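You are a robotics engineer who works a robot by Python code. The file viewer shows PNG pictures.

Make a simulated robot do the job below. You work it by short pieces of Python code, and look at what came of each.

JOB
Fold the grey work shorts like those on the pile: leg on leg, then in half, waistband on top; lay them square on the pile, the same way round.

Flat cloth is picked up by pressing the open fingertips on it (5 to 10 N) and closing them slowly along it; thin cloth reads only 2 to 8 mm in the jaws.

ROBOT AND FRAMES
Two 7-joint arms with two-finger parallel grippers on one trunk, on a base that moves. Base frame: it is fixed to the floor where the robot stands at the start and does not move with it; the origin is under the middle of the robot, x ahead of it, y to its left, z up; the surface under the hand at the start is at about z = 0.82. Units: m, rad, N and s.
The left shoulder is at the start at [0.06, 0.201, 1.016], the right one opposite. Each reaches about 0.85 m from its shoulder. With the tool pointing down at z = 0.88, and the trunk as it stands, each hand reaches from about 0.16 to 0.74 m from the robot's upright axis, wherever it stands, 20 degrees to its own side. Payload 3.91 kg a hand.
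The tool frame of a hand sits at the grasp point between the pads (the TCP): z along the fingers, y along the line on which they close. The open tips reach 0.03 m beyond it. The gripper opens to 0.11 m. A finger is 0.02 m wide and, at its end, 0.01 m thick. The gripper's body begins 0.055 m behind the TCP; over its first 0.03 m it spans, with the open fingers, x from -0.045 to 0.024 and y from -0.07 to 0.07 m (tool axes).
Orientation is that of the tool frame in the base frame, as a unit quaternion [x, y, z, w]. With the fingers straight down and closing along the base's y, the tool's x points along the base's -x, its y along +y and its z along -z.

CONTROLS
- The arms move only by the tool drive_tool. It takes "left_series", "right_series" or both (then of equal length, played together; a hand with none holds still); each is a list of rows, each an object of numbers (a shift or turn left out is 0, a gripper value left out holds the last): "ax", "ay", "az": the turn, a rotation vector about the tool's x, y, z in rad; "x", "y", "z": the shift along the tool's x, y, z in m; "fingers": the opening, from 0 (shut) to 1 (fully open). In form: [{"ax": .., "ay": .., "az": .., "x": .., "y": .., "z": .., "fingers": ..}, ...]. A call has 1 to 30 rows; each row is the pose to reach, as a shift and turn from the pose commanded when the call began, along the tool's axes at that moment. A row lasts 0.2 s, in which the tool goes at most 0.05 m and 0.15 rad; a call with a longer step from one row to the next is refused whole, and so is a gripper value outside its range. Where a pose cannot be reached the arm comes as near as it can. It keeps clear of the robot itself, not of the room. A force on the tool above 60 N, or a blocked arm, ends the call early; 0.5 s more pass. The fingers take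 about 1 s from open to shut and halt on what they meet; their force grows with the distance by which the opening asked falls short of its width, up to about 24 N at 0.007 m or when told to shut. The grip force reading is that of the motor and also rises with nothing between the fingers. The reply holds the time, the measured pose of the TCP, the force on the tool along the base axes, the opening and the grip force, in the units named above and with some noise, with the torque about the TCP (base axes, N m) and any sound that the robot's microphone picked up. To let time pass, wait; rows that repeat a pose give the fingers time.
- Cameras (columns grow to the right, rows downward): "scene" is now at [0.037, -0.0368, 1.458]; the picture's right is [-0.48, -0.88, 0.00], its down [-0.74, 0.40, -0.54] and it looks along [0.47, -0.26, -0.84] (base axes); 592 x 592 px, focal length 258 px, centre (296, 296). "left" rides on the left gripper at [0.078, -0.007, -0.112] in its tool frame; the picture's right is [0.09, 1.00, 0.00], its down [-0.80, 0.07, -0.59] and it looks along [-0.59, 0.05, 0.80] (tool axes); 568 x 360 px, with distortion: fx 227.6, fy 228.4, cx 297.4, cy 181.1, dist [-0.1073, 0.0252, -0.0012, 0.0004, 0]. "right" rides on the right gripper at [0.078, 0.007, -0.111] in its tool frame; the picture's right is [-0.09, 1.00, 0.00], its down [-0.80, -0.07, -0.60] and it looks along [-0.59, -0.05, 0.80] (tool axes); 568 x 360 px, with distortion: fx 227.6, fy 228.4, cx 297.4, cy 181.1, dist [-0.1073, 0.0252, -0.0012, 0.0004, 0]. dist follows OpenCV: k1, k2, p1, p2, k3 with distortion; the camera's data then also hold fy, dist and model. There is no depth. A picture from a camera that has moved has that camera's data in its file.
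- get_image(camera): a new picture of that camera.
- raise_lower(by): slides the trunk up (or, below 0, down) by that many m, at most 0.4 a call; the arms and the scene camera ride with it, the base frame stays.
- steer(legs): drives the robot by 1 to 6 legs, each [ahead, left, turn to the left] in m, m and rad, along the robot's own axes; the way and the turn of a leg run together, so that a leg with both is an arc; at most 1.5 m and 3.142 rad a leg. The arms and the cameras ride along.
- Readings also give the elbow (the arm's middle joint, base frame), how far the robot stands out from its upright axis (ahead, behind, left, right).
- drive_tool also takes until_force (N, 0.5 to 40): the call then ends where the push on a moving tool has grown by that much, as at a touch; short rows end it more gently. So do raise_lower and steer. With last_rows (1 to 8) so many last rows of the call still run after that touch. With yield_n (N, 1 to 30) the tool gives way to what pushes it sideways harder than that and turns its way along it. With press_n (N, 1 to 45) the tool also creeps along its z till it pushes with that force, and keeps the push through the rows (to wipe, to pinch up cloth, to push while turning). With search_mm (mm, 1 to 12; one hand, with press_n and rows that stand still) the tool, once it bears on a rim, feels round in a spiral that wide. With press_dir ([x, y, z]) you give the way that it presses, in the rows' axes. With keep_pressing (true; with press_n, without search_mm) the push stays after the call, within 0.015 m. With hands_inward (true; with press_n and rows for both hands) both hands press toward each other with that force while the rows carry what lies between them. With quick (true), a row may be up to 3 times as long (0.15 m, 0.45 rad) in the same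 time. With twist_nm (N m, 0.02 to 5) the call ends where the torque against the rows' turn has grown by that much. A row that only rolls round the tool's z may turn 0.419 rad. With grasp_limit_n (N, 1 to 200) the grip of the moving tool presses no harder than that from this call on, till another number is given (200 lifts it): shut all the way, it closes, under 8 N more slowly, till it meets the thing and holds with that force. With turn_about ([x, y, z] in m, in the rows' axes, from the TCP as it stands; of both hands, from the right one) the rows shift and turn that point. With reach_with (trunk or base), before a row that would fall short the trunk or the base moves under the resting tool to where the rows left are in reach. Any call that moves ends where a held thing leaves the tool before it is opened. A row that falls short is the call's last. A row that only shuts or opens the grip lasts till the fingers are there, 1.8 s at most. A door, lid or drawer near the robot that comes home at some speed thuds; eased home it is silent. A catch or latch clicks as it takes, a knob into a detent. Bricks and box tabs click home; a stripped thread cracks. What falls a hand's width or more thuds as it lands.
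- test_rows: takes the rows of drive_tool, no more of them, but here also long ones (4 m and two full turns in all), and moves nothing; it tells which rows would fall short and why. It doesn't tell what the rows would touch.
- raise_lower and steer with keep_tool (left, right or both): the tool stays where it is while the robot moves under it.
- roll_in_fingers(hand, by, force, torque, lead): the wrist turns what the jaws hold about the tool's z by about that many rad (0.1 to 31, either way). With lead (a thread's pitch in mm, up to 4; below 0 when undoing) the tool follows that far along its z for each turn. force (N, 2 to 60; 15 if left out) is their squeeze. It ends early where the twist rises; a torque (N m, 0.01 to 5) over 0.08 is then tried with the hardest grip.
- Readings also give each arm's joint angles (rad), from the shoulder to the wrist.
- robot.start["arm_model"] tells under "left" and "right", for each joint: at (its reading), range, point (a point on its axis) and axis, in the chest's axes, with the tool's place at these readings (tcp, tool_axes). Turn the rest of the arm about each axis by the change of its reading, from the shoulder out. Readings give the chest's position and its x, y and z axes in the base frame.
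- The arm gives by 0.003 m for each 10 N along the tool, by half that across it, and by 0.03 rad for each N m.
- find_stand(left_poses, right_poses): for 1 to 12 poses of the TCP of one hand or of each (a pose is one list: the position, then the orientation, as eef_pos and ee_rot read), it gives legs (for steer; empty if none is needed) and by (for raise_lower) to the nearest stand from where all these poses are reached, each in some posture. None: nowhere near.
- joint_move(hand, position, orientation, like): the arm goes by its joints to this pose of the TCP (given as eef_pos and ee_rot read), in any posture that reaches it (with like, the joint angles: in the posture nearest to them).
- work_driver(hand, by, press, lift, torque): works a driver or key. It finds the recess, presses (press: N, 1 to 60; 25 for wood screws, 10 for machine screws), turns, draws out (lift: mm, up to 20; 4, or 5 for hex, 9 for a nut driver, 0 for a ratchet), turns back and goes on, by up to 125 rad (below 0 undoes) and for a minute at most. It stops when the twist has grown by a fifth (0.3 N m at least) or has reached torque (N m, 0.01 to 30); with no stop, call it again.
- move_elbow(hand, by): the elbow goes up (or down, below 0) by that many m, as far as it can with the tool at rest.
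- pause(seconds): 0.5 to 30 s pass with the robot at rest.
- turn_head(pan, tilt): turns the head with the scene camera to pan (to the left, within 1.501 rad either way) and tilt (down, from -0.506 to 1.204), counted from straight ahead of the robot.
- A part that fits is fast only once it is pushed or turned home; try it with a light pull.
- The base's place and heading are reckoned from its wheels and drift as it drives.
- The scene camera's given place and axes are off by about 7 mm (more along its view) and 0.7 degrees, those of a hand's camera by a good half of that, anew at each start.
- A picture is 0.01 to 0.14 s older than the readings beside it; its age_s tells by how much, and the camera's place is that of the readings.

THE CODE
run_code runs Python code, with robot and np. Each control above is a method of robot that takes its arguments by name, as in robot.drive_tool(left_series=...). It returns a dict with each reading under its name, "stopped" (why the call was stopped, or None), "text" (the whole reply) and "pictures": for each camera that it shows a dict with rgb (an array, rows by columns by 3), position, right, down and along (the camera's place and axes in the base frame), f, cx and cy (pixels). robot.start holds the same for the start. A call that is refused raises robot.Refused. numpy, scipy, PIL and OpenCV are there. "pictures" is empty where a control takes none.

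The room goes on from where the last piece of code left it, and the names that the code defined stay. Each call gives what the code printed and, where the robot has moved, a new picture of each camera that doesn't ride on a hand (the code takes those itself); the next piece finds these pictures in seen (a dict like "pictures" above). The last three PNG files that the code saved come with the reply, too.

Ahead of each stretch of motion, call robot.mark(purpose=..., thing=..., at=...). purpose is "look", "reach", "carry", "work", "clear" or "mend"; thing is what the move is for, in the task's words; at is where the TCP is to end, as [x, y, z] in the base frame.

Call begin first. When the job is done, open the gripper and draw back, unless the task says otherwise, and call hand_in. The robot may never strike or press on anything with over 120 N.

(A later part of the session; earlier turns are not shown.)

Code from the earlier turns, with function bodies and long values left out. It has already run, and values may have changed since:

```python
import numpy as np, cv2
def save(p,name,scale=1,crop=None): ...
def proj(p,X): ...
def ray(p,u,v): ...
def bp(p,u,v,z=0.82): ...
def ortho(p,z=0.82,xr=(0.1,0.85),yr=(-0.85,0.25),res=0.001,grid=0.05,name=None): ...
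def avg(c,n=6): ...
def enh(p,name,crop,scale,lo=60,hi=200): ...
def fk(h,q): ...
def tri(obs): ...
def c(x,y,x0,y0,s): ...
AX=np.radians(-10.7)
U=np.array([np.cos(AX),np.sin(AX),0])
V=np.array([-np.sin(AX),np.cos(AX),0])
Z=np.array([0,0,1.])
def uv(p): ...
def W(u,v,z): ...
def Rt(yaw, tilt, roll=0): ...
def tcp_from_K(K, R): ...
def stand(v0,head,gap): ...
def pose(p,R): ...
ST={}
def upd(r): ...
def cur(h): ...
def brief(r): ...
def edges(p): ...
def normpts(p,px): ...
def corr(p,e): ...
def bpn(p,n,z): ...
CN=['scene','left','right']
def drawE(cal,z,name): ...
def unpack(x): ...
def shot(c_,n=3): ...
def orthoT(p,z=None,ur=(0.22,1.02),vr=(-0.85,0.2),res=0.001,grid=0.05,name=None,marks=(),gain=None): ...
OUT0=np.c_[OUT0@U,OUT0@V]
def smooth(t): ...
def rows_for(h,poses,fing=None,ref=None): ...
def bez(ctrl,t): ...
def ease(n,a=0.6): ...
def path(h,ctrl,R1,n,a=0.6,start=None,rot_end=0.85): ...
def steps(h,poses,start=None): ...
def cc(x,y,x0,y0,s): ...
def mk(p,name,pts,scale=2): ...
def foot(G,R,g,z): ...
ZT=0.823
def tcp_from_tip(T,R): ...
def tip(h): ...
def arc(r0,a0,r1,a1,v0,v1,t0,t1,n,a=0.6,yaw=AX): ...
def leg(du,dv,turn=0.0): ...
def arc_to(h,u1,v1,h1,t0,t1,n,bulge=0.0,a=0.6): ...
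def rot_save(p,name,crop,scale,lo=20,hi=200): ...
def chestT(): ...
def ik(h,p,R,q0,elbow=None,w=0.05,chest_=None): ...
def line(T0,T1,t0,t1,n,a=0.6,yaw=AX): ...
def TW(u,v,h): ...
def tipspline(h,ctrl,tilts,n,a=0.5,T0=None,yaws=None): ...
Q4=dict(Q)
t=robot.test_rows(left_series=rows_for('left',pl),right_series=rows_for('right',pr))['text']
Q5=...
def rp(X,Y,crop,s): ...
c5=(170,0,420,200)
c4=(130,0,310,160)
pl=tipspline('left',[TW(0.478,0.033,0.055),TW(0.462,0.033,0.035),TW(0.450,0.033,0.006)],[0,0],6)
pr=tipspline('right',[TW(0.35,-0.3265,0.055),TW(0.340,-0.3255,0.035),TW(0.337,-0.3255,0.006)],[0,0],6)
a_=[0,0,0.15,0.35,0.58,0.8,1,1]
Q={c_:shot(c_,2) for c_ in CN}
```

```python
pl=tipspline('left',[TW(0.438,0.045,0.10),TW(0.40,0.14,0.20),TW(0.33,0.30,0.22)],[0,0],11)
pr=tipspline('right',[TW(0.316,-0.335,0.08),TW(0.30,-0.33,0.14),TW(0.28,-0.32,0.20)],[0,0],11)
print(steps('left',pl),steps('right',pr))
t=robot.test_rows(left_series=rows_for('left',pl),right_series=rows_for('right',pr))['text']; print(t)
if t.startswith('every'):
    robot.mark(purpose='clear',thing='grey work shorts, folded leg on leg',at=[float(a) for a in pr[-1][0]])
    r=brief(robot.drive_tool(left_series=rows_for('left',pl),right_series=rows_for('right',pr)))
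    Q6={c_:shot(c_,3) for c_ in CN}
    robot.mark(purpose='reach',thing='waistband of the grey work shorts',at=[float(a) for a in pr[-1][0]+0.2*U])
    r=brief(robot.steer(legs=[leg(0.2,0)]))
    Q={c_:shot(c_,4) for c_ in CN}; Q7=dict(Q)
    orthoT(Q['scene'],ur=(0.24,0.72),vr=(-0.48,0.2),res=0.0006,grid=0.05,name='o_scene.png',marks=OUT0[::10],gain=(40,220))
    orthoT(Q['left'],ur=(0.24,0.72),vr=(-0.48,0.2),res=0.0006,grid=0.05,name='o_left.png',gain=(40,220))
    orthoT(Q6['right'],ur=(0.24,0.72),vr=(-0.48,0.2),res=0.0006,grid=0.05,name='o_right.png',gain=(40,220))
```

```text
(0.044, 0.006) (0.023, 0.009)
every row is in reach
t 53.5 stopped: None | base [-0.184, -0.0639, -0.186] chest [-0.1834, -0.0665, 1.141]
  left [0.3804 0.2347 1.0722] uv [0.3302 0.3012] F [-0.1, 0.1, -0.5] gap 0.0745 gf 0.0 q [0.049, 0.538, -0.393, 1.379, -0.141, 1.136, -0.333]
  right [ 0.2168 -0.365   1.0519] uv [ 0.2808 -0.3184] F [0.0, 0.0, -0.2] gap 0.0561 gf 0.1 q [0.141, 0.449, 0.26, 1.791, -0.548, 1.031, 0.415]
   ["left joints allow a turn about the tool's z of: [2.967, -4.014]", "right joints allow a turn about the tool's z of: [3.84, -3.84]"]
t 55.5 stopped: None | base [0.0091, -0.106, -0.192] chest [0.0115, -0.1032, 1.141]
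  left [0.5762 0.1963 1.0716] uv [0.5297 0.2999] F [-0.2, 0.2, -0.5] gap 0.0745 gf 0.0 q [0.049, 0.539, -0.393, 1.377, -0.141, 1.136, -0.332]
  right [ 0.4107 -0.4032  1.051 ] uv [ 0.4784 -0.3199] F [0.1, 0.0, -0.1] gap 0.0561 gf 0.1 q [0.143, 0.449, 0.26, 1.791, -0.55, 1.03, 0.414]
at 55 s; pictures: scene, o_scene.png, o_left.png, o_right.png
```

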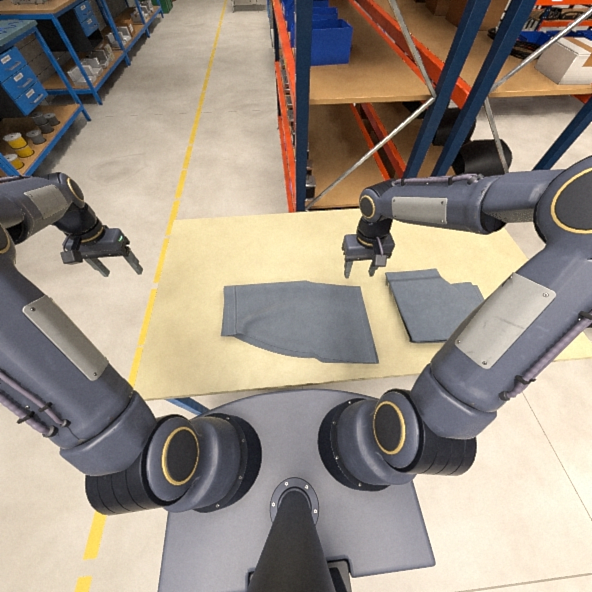

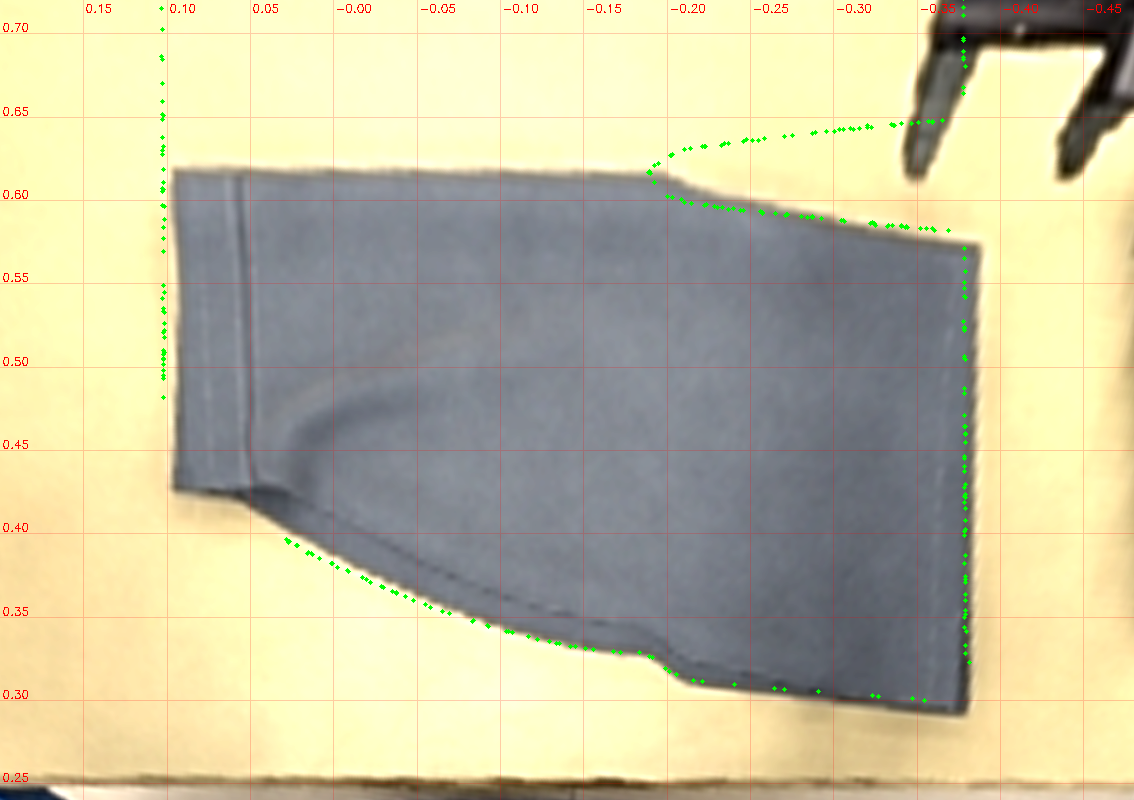

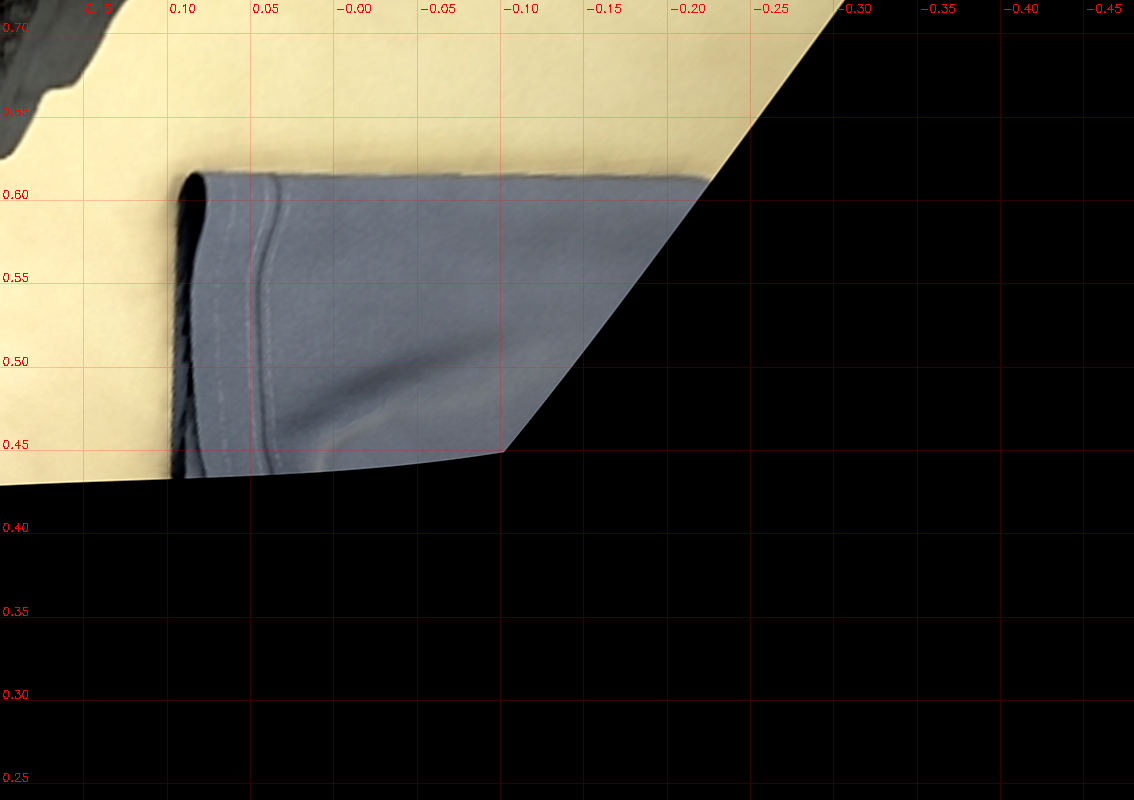

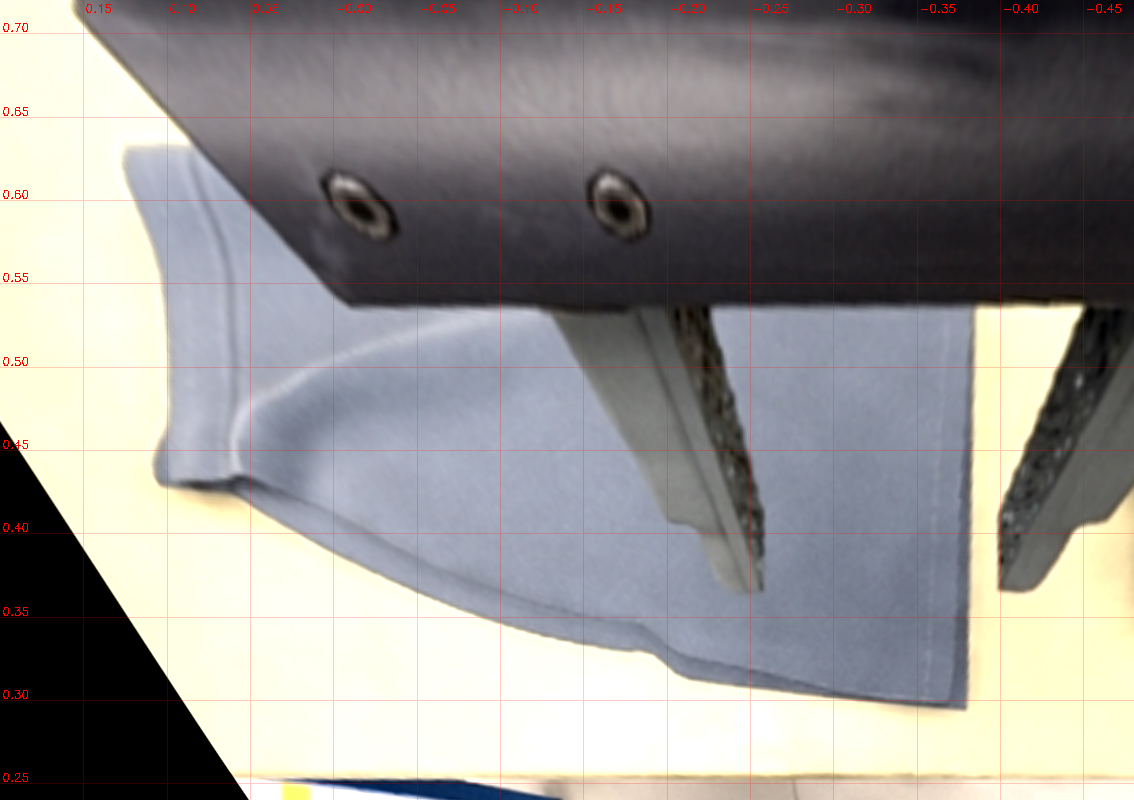

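```python
def Rr_(roll,yaw=0): return Rt(AX+np.radians(yaw),0,np.radians(roll))
def pinch_pose(ui,vi,zi,g,roll,yaw=0):
    # pose whose -y finger has its inner tip edge at (ui,vi,zi)
    R=Rr_(roll,yaw); return W(ui,vi,zi)+g/2*R[:,1]-0.03*R[:,2],R
G2,R2=pinch_pose(0.518,0.049,0.8254,0.052,-4.6)
pr=path('right',[W(0.51,-0.05,1.04),G2+0.10*Z,G2+0.03*Z],R2,13)
f=[0.51-0.037*min(1,(i+1)/6) for i in range(13)]
print(steps('right',pr))
t=robot.test_rows(right_series=rows_for('right',pr+[(G2,R2)]))['text']; print(t)
if t.startswith('every'):
    robot.mark(purpose='reach',thing='waistband of the grey work shorts',at=[float(a) for a in G2])
    r=brief(robot.drive_tool(right_series=rows_for('right',pr,[0.473]*13)))
    Q={c_:shot(c_,3) for c_ in CN}
    g=ST['right_finger_gap']
    mk(Q['right'],'r.png',foot(G2+0.03*R2[:,2],R2,g,0.823)+[cur('right')[0]+cur('right')[1]@[a,b,0.03] for a in(-.01,.01) for b in(-g/2,g/2)])
    orthoT(Q['right'],z=0.824,ur=(0.40,0.66),vr=(-0.1,0.2),res=0.0003,grid=0.01,name='o_right.png',gain=(40,220))
```

```text
(0.046, 0.009)
every row is in reach
t 58.5 stopped: None | base [0.0091, -0.106, -0.192] chest [0.0117, -0.1018, 1.1407]
  left [0.576  0.1972 1.0716] uv [0.5294 0.3007] F [-0.1, 0.1, -0.3] gap 0.0745 gf 0.1 q [0.045, 0.536, -0.394, 1.381, -0.143, 1.136, -0.33]
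  right [ 0.5231 -0.0194  0.8833] uv [0.5176 0.0781] F [0.2, -0.2, -0.1] gap 0.0524 gf 0.1 q [-0.592, 1.468, 0.223, 0.908, -0.627, 1.145, 1.023]
   ["right joints allow a turn about the tool's z of: [2.443, -4.189]"]
at 58 s; pictures: scene, r.png, o_right.png
```

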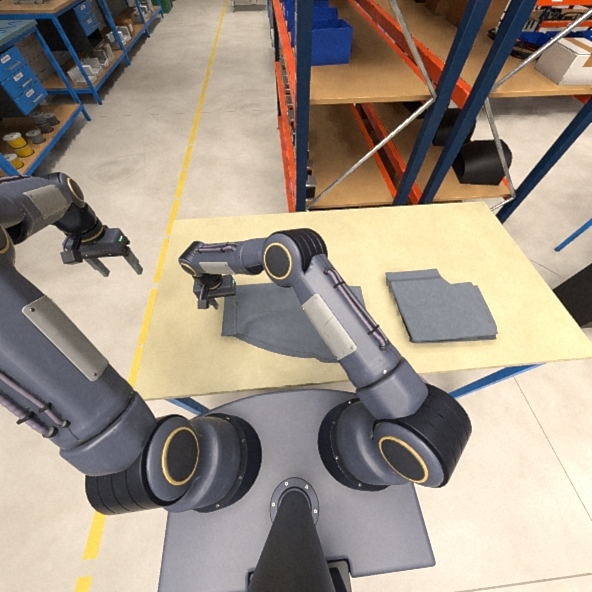

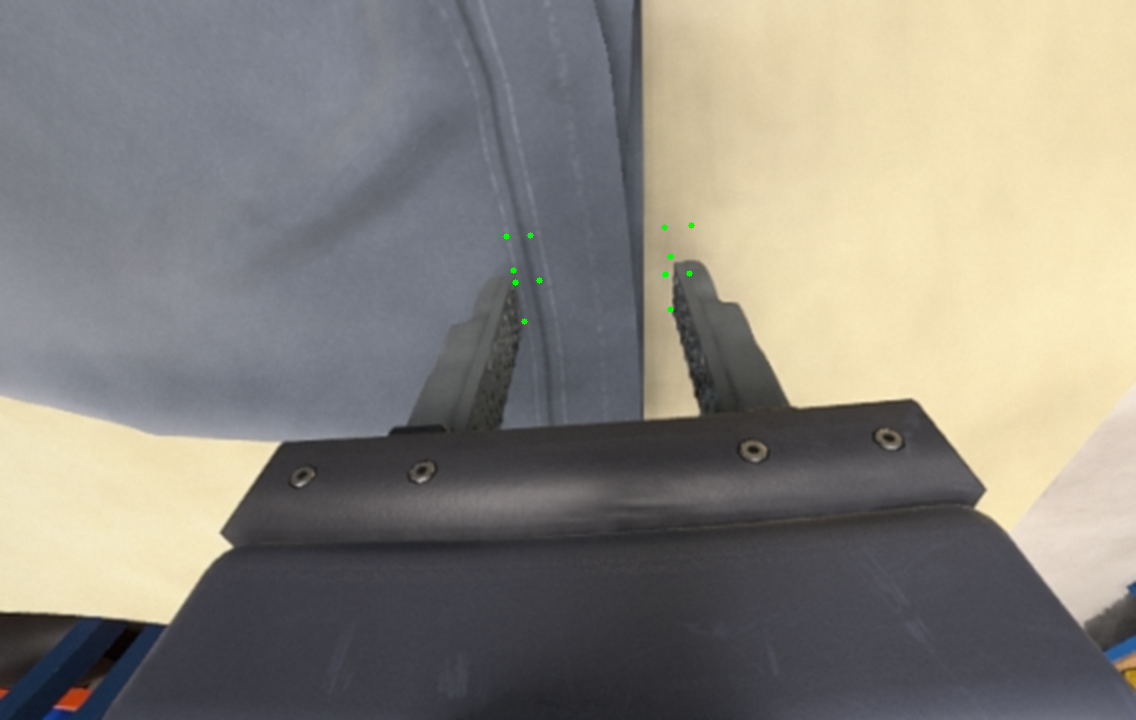

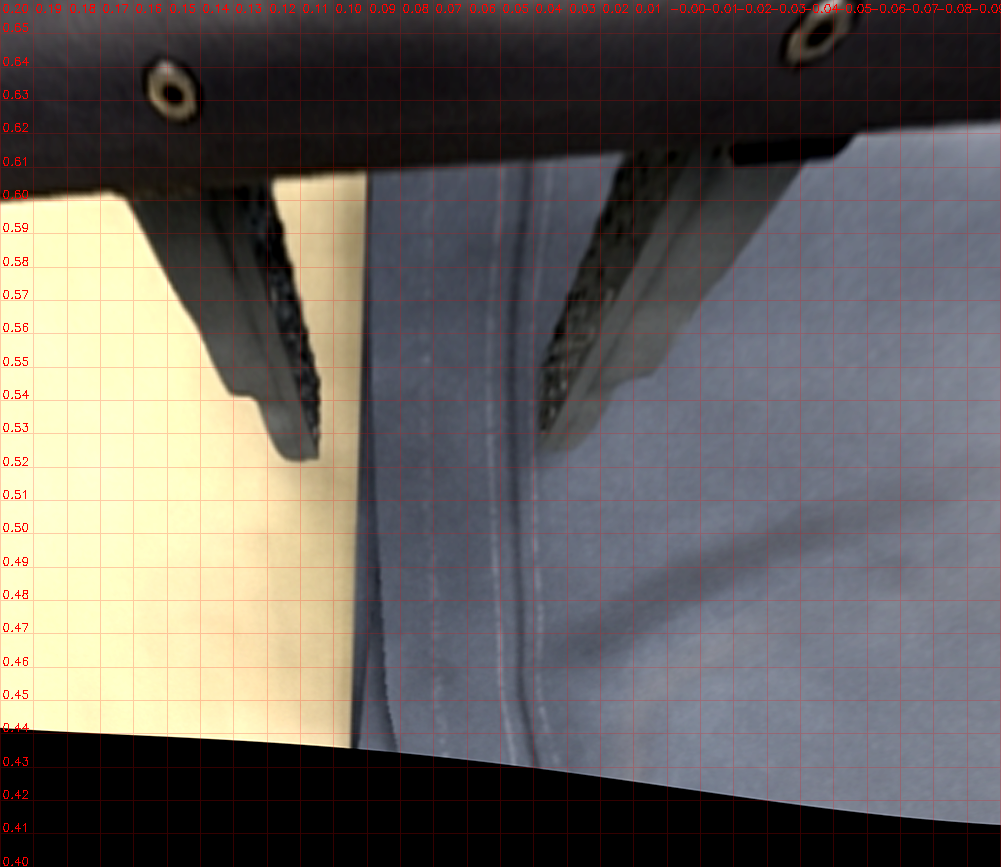

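```python
robot.mark(purpose='reach',thing='waistband of the grey work shorts',at=[float(a) for a in G2])
tq0=np.array(ST['right_ft_torque'])
zs=[0.010,0.017,0.021,0.021,0.021,0.021,0.021,0.021]
r=brief(robot.drive_tool(right_series=[dict(z=z) for z in zs],press_n=8))
tq=np.array(ST['right_ft_torque'])-tq0; F=np.array(ST['right_contact_force'])
p,R=cur('right'); print('torque about u',tq@U,'F v',F@V,'roll',np.degrees(np.arctan2(R[:,2]@V,-R[2,2])))
g=ST['right_finger_gap']; print('inner',(p+R@[0,-g/2,0.03]),uv(p+R@[0,-g/2,0.03]),'outer',p+R@[0,g/2+0.01,0.03])
Q={c_:shot(c_,2) for c_ in ['right','left']}
rot_save(Q['right'],'r.png',(170,0,420,220),4,40,210); rot_save(Q['left'],'l.png',(0,0,300,220),4,40,210)
```

```text
t 60.2 stopped: None | base [0.0091, -0.106, -0.192] chest [0.0111, -0.1017, 1.1408]
  left [0.5758 0.1973 1.0713] uv [0.5292 0.3008] F [-0.1, 0.1, -0.3] gap 0.0745 gf 0.0 q [0.047, 0.538, -0.393, 1.379, -0.143, 1.136, -0.33]
  right [ 0.5232 -0.021   0.8531] uv [0.518  0.0765] F [-1.2, 1.3, 6.8] gap 0.052 gf 0.0 q [-0.583, 1.527, 0.206, 0.885, -0.632, 1.103, 1.021]
   ["right joints allow a turn about the tool's z of: [2.443, -4.189]"]
torque about u -0.18244030183941803 F v 1.0545966970440073 roll -4.947981882870167
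inner [ 0.51781467 -0.04897704  0.82545433] [0.51790472 0.04801543] outer [0.52950375 0.01167581 0.82010676]
at 60 s; pictures: scene, r.png, l.png
```

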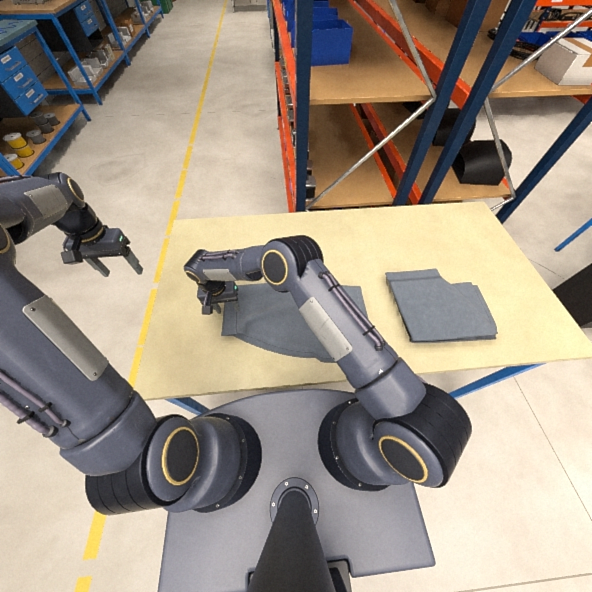

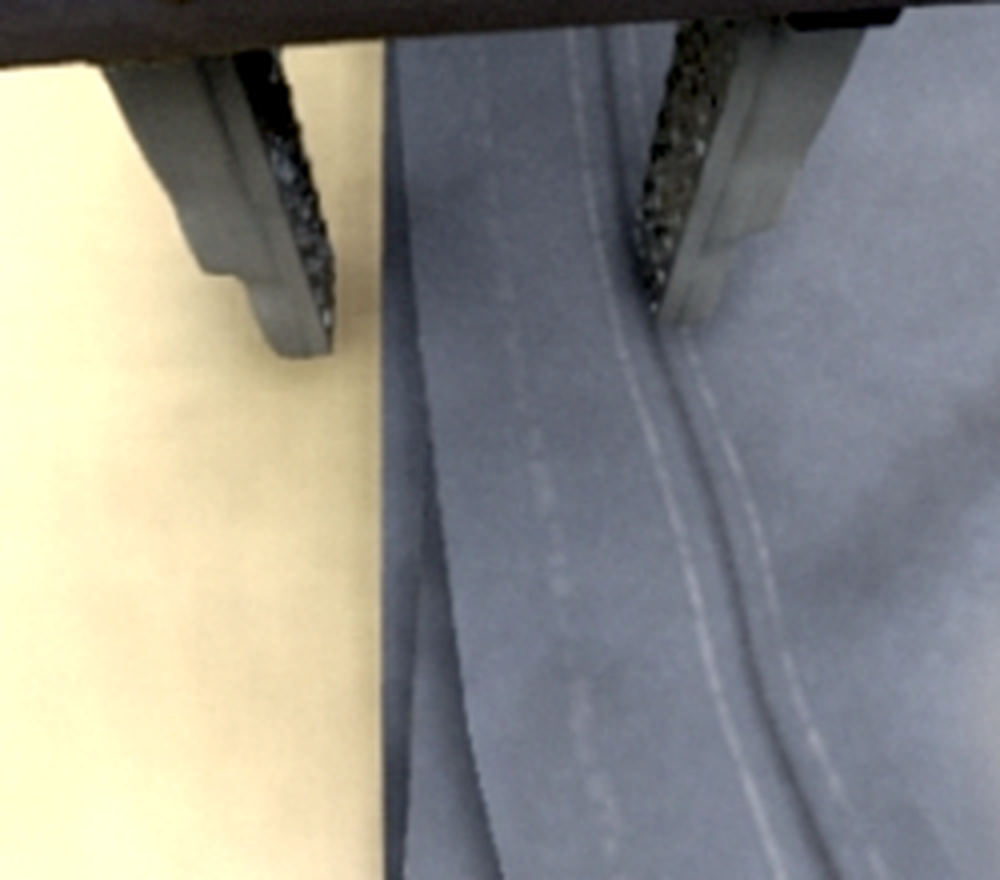

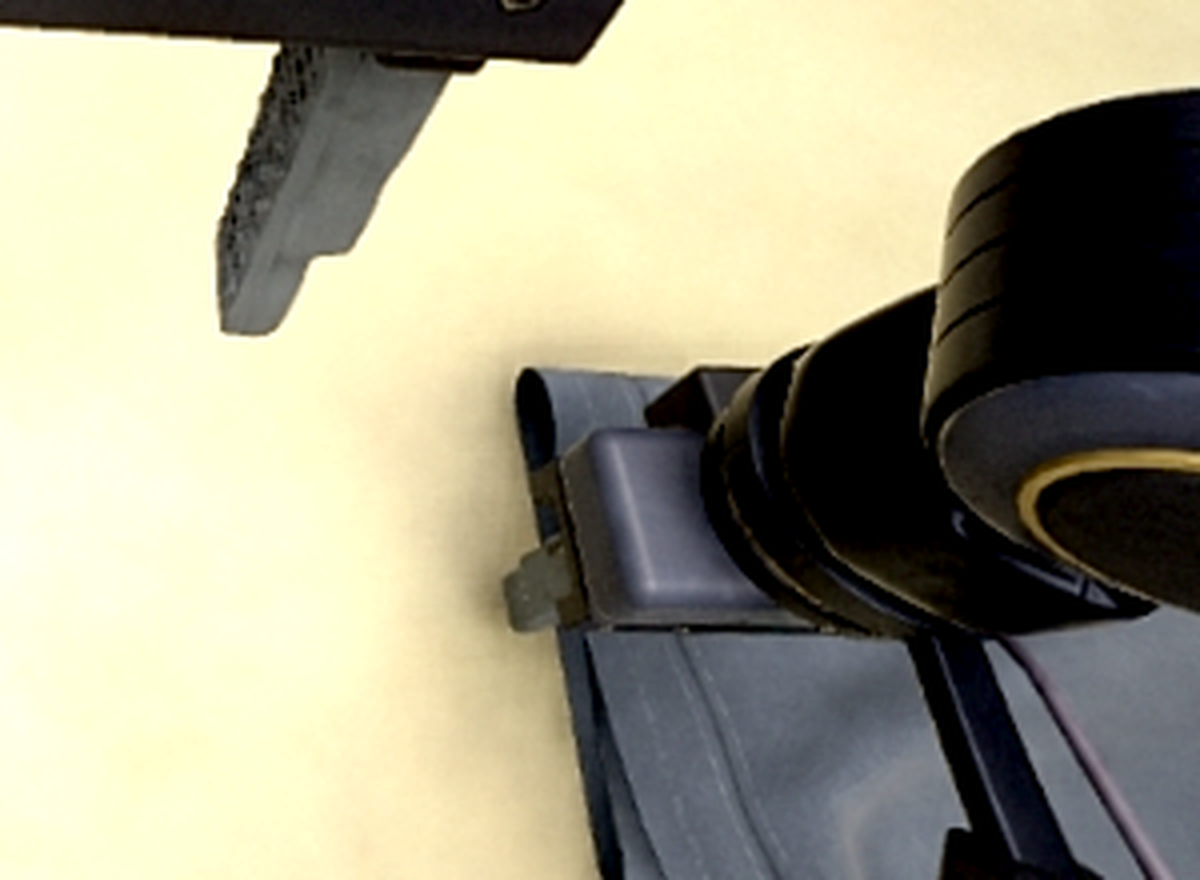

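```python
p,R=cur('right'); g0=ST['right_finger_gap']; I=p+R@[0,-g0/2,0.03]
ref=pinch_pose(*uv(I),I[2],g0,-4.95)
gs=list(np.linspace(g0,0,11)[1:])+[0]
poses=[pinch_pose(*uv(I),I[2],max(g,0.011),-min(14,np.degrees(np.arctan(0.0058/(max(g,0.011)+0.007))))) for g in gs]
rows=rows_for('right',poses,[g/0.11 for g in gs],ref=ref)
robot.mark(purpose='work',thing='pinch both layers of the waistband of the grey work shorts',at=[float(a) for a in poses[-1][0]])
r=brief(robot.drive_tool(right_series=rows,press_n=8))
Q={c_:shot(c_,2) for c_ in ['right','left']}
rot_save(Q['right'],'r.png',(170,0,420,220),4,40,210); rot_save(Q['left'],'l.png',(0,0,300,220),4,40,210)
```

```text
t 63.1 stopped: None | base [0.0091, -0.106, -0.192] chest [0.0112, -0.1016, 1.1408]
  left [0.5759 0.1972 1.0715] uv [0.5293 0.3007] F [-0.3, 0.1, -0.3] gap 0.0745 gf 0.1 q [0.047, 0.538, -0.393, 1.379, -0.143, 1.136, -0.33]
  right [ 0.5204 -0.0355  0.8562] uv [0.5179 0.0617] F [0.4, 2.0, 8.8] gap 0.0085 gf 20.1 q [-0.635, 1.564, 0.15, 0.81, -0.649, 1.246, 1.028]
   ["right joints allow a turn about the tool's z of: [2.269, -4.189]"]
at 63 s; pictures: scene, r.png, l.png
```

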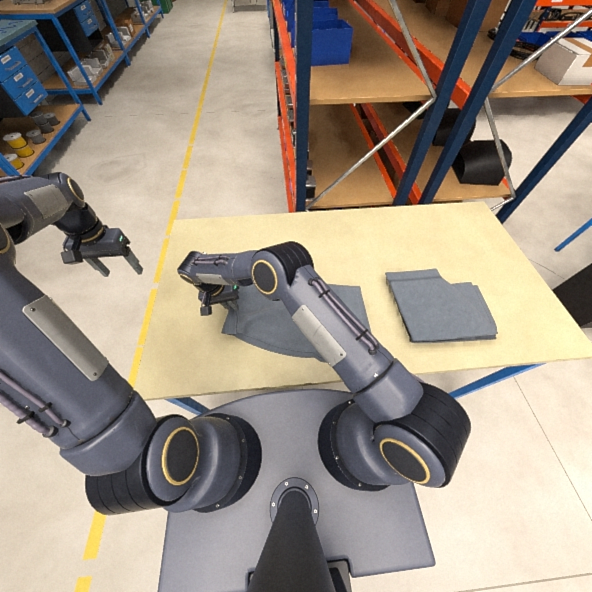

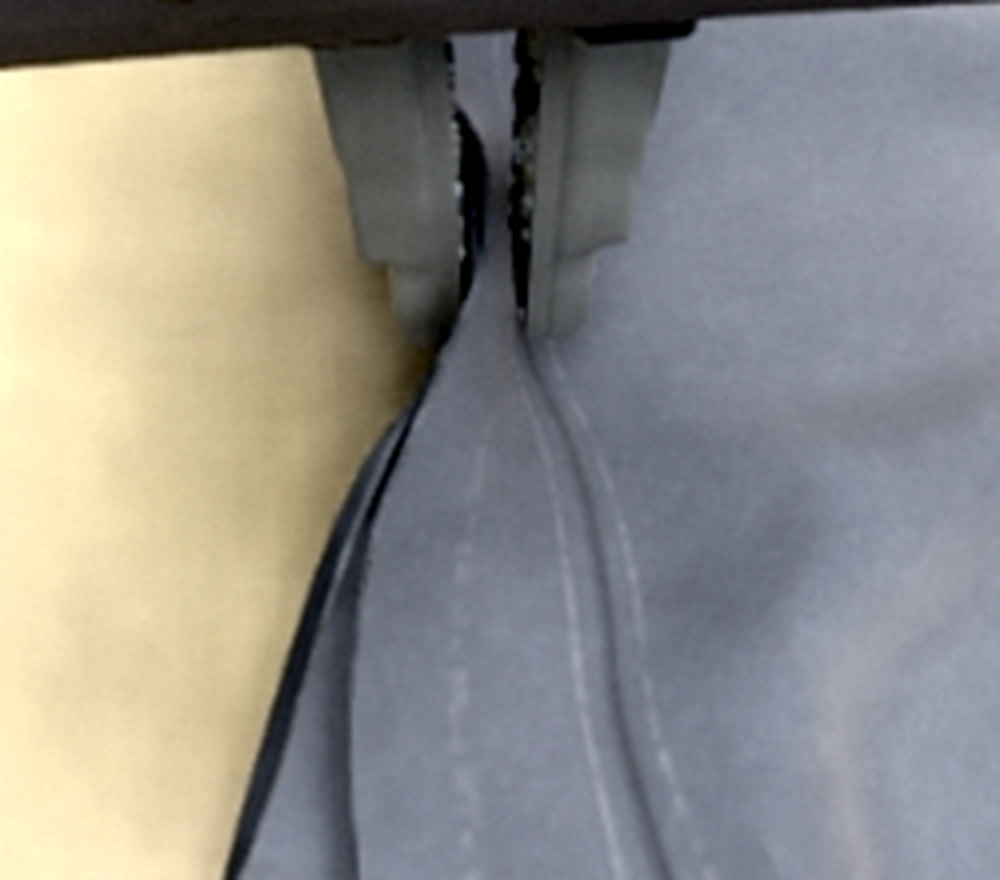

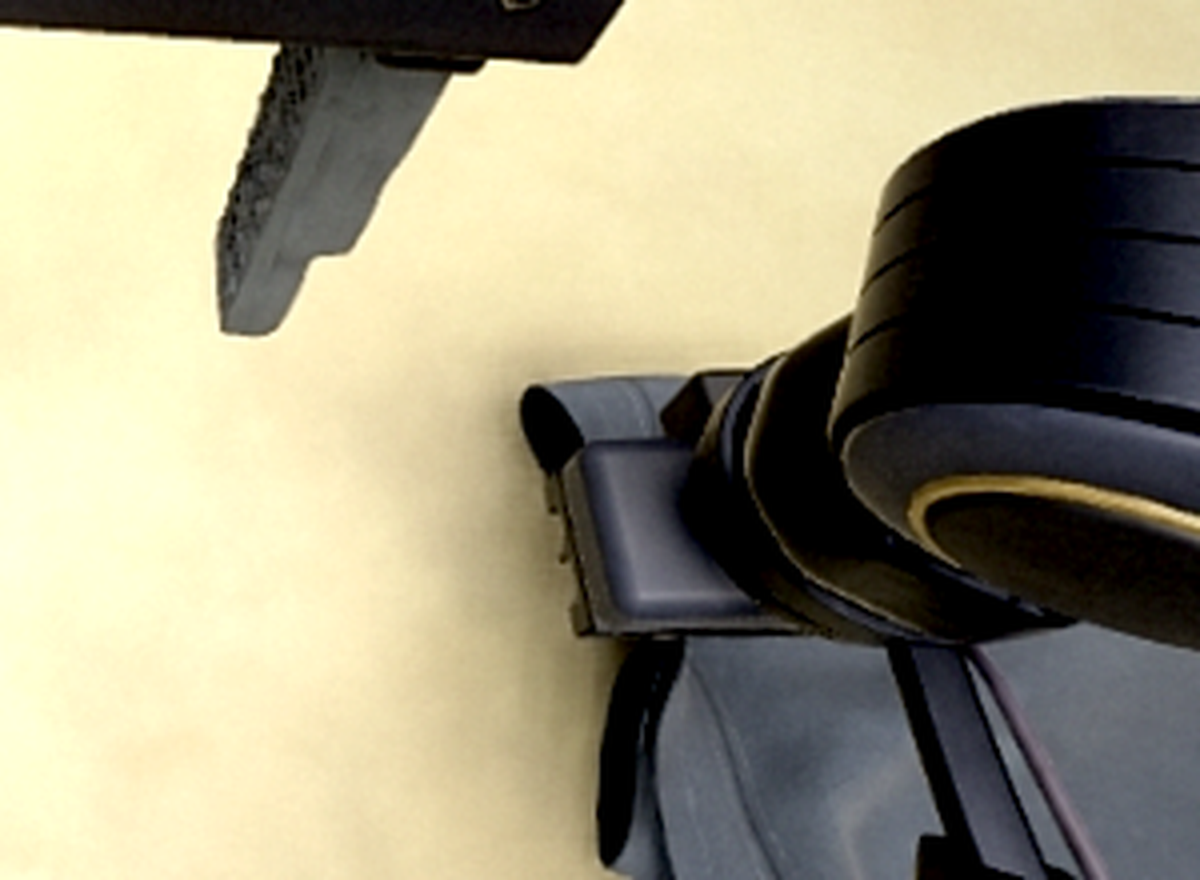

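```python
def tiproll(h,ctrl,rolls,n,a=0.5,T0=None,yaws=(0,0)):
    T0=tip(h) if T0 is None else T0
    ts=np.linspace(0,1,200); pts=np.array([bez([T0]+list(ctrl),t) for t in ts]); s=np.r_[0,np.cumsum(np.linalg.norm(np.diff(pts,axis=0),axis=1))]; out=[]
    for e in ease(n,a):
        T=np.array([np.interp(e*s[-1],s,pts[:,k]) for k in range(3)]); R=Rr_(float(bez(rolls,e)),float(bez(yaws,e)))
        out.append((tcp_from_tip(T,R),R))
    return out
print(uv(tip('right')),tip('right')[2]-ZT)
pr=tiproll('right',[TW(0.518,0.02,0.085),TW(0.518,-0.07,0.165),TW(0.518,-0.15,0.203)],[-14,-20,-10,5],14)
print(steps('right',pr),[round(float(np.hypot(uv(a+.03*R[:,2])[1]+0.1595,(a+.03*R[:,2])[2]-ZT)),3) for a,R in pr])
t=robot.test_rows(right_series=rows_for('right',pr))['text']; print(t)
if t.startswith('every'):
    robot.mark(purpose='work',thing='fold the grey work shorts in half, waistband on top',at=[float(a) for a in pr[-1][0]])
    r=brief(robot.drive_tool(right_series=rows_for('right',pr)))
    Q={c_:shot(c_,2) for c_ in CN}
    rot_save(Q['right'],'r.png',(120,0,470,220),3,40,210); rot_save(Q['left'],'l.png',(0,0,300,260),3.5,40,210); enh(Q['scene'],'s.png',(200,200,420,390),5,40,220)
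```

```text
[0.51819086 0.05457983] 0.004067597639010323
(0.027, 0.05) [0.209, 0.203, 0.197, 0.19, 0.183, 0.179, 0.176, 0.175, 0.177, 0.182, 0.187, 0.193, 0.199, 0.203]
every row is in reach
t 66.4 stopped: None | base [0.0091, -0.106, -0.192] chest [0.0113, -0.1028, 1.1411]
  left [0.5758 0.1967 1.0718] uv [0.5293 0.3002] F [0.0, 0.2, -0.3] gap 0.0745 gf 0.2 q [0.049, 0.538, -0.393, 1.381, -0.141, 1.134, -0.332]
  right [ 0.4809 -0.2493  1.0518] uv [ 0.5188 -0.1557] F [-0.2, 0.5, -0.8] gap 0.0065 gf 15.6 q [-0.162, 0.705, 0.283, 1.56, -0.489, 1.058, 0.668]
   ["right joints allow a turn about the tool's z of: [3.491, -4.014]"]
at 68 s; pictures: scene, r.png, l.png, s.png
```

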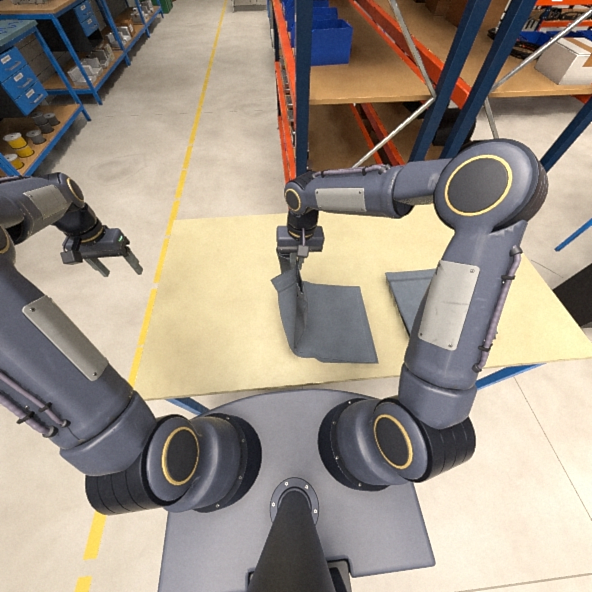

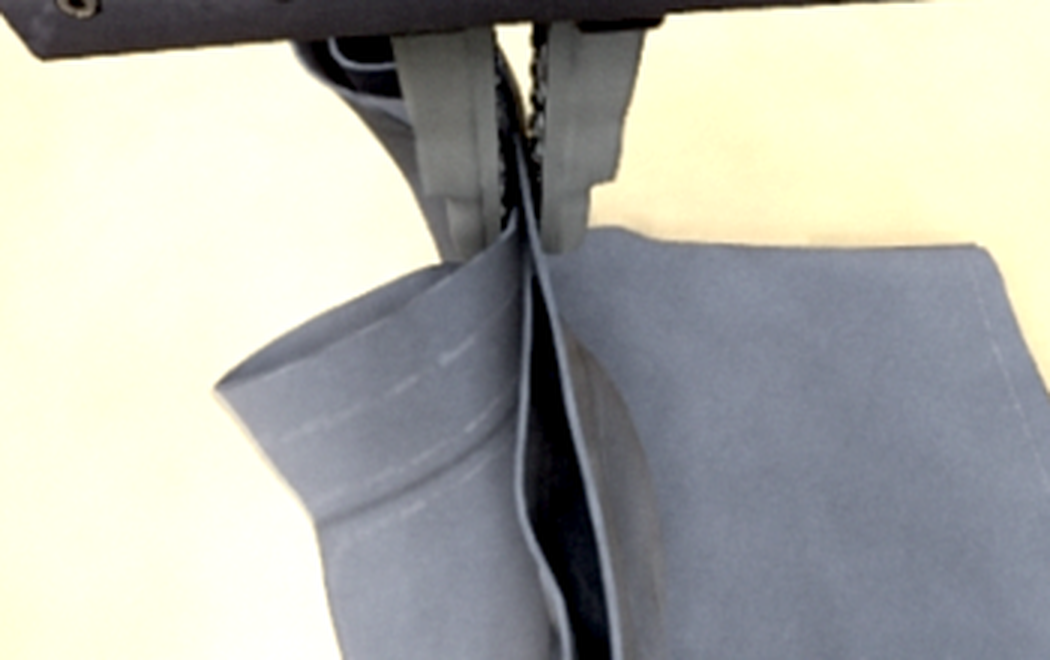

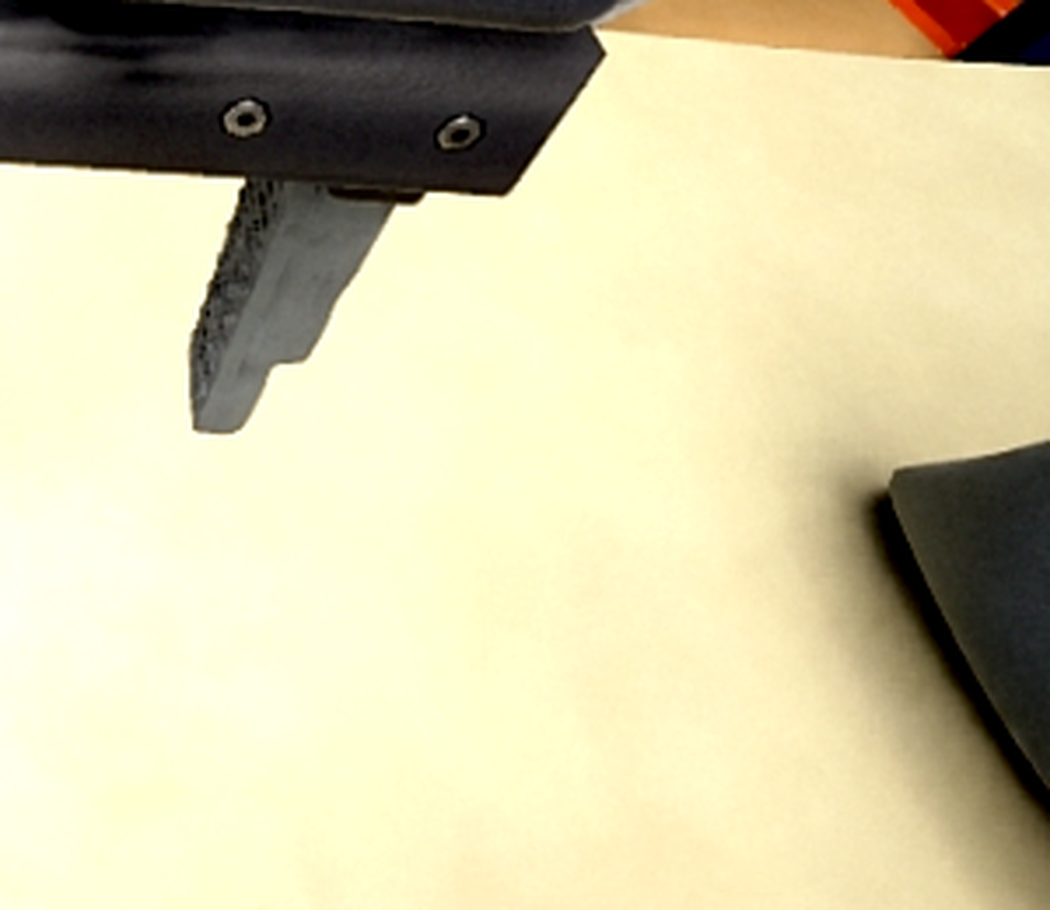

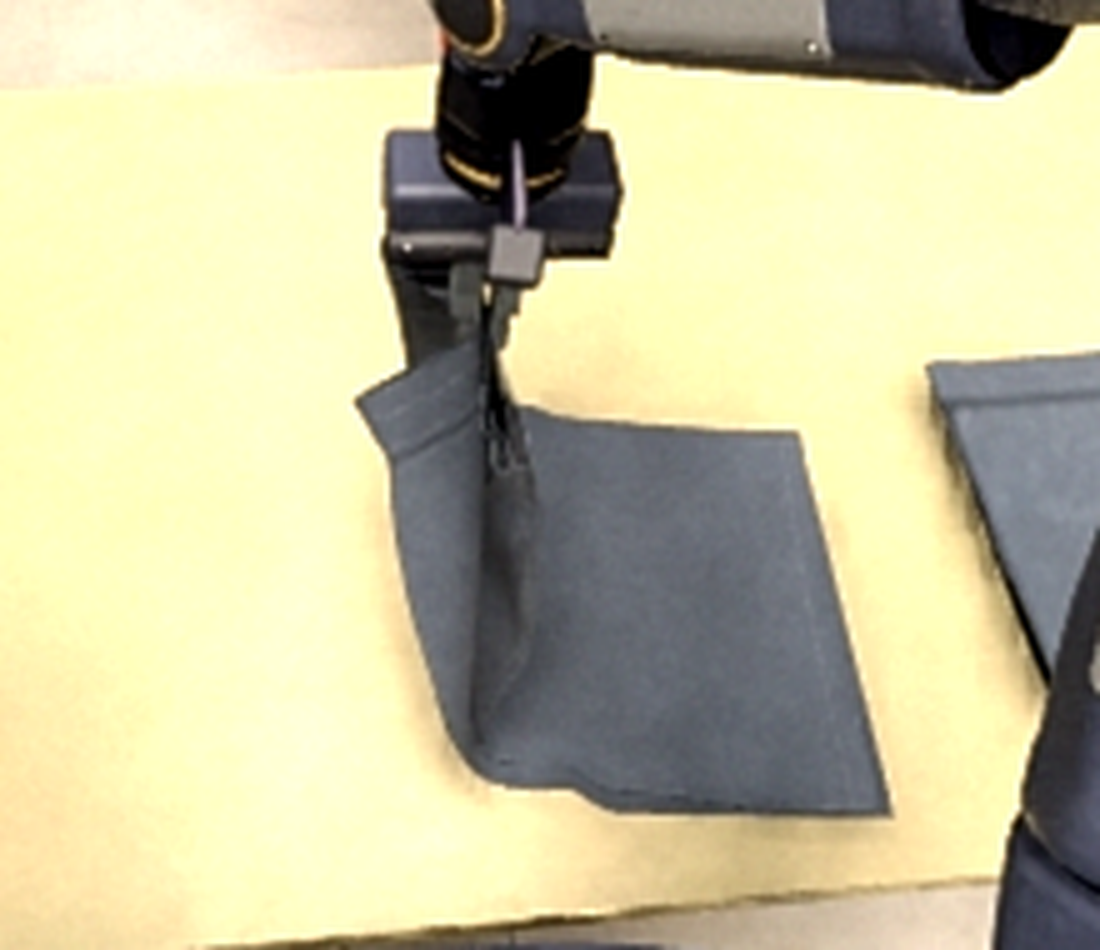

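```python
pr=tiproll('right',[TW(0.518,-0.235,0.15),TW(0.518,-0.30,0.085),TW(0.518,-0.348,0.042)],[5,25,42,45],14)
print(steps('right',pr))
t=robot.test_rows(right_series=rows_for('right',pr))['text']; print(t)
if t.startswith('every'):
    robot.mark(purpose='work',thing='fold the grey work shorts in half, waistband on top',at=[float(a) for a in pr[-1][0]])
    r=brief(robot.drive_tool(right_series=rows_for('right',pr)))
    Q={c_:shot(c_,3) for c_ in CN}
    rot_save(Q['right'],'r.png',(120,0,568,240),2.6,40,210); enh(Q['scene'],'s.png',(250,230,430,380),6,40,220)
    orthoT(Q['scene'],ur=(0.24,0.72),vr=(-0.6,0.0),res=0.0006,grid=0.05,name='o_scene.png',gain=(40,220))
```

```text
(0.024, 0.075)
every row is in reach
t 71.2 stopped: None | base [0.0091, -0.106, -0.192] chest [0.0112, -0.1036, 1.1417]
  left [0.5757 0.1959 1.0721] uv [0.5293 0.2994] F [0.0, 0.2, -0.1] gap 0.0745 gf 0.1 q [0.049, 0.538, -0.393, 1.381, -0.141, 1.133, -0.332]
  right [ 0.4398 -0.4588  0.8857] uv [ 0.5173 -0.3692] F [0.0, 0.7, -0.8] gap 0.0065 gf 15.3 q [0.862, 1.04, 0.583, 1.436, -0.138, 0.969, -0.391]
   ["right joints allow a turn about the tool's z of: [4.014, -3.142]"]
at 72 s; pictures: scene, r.png, s.png, o_scene.png
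```

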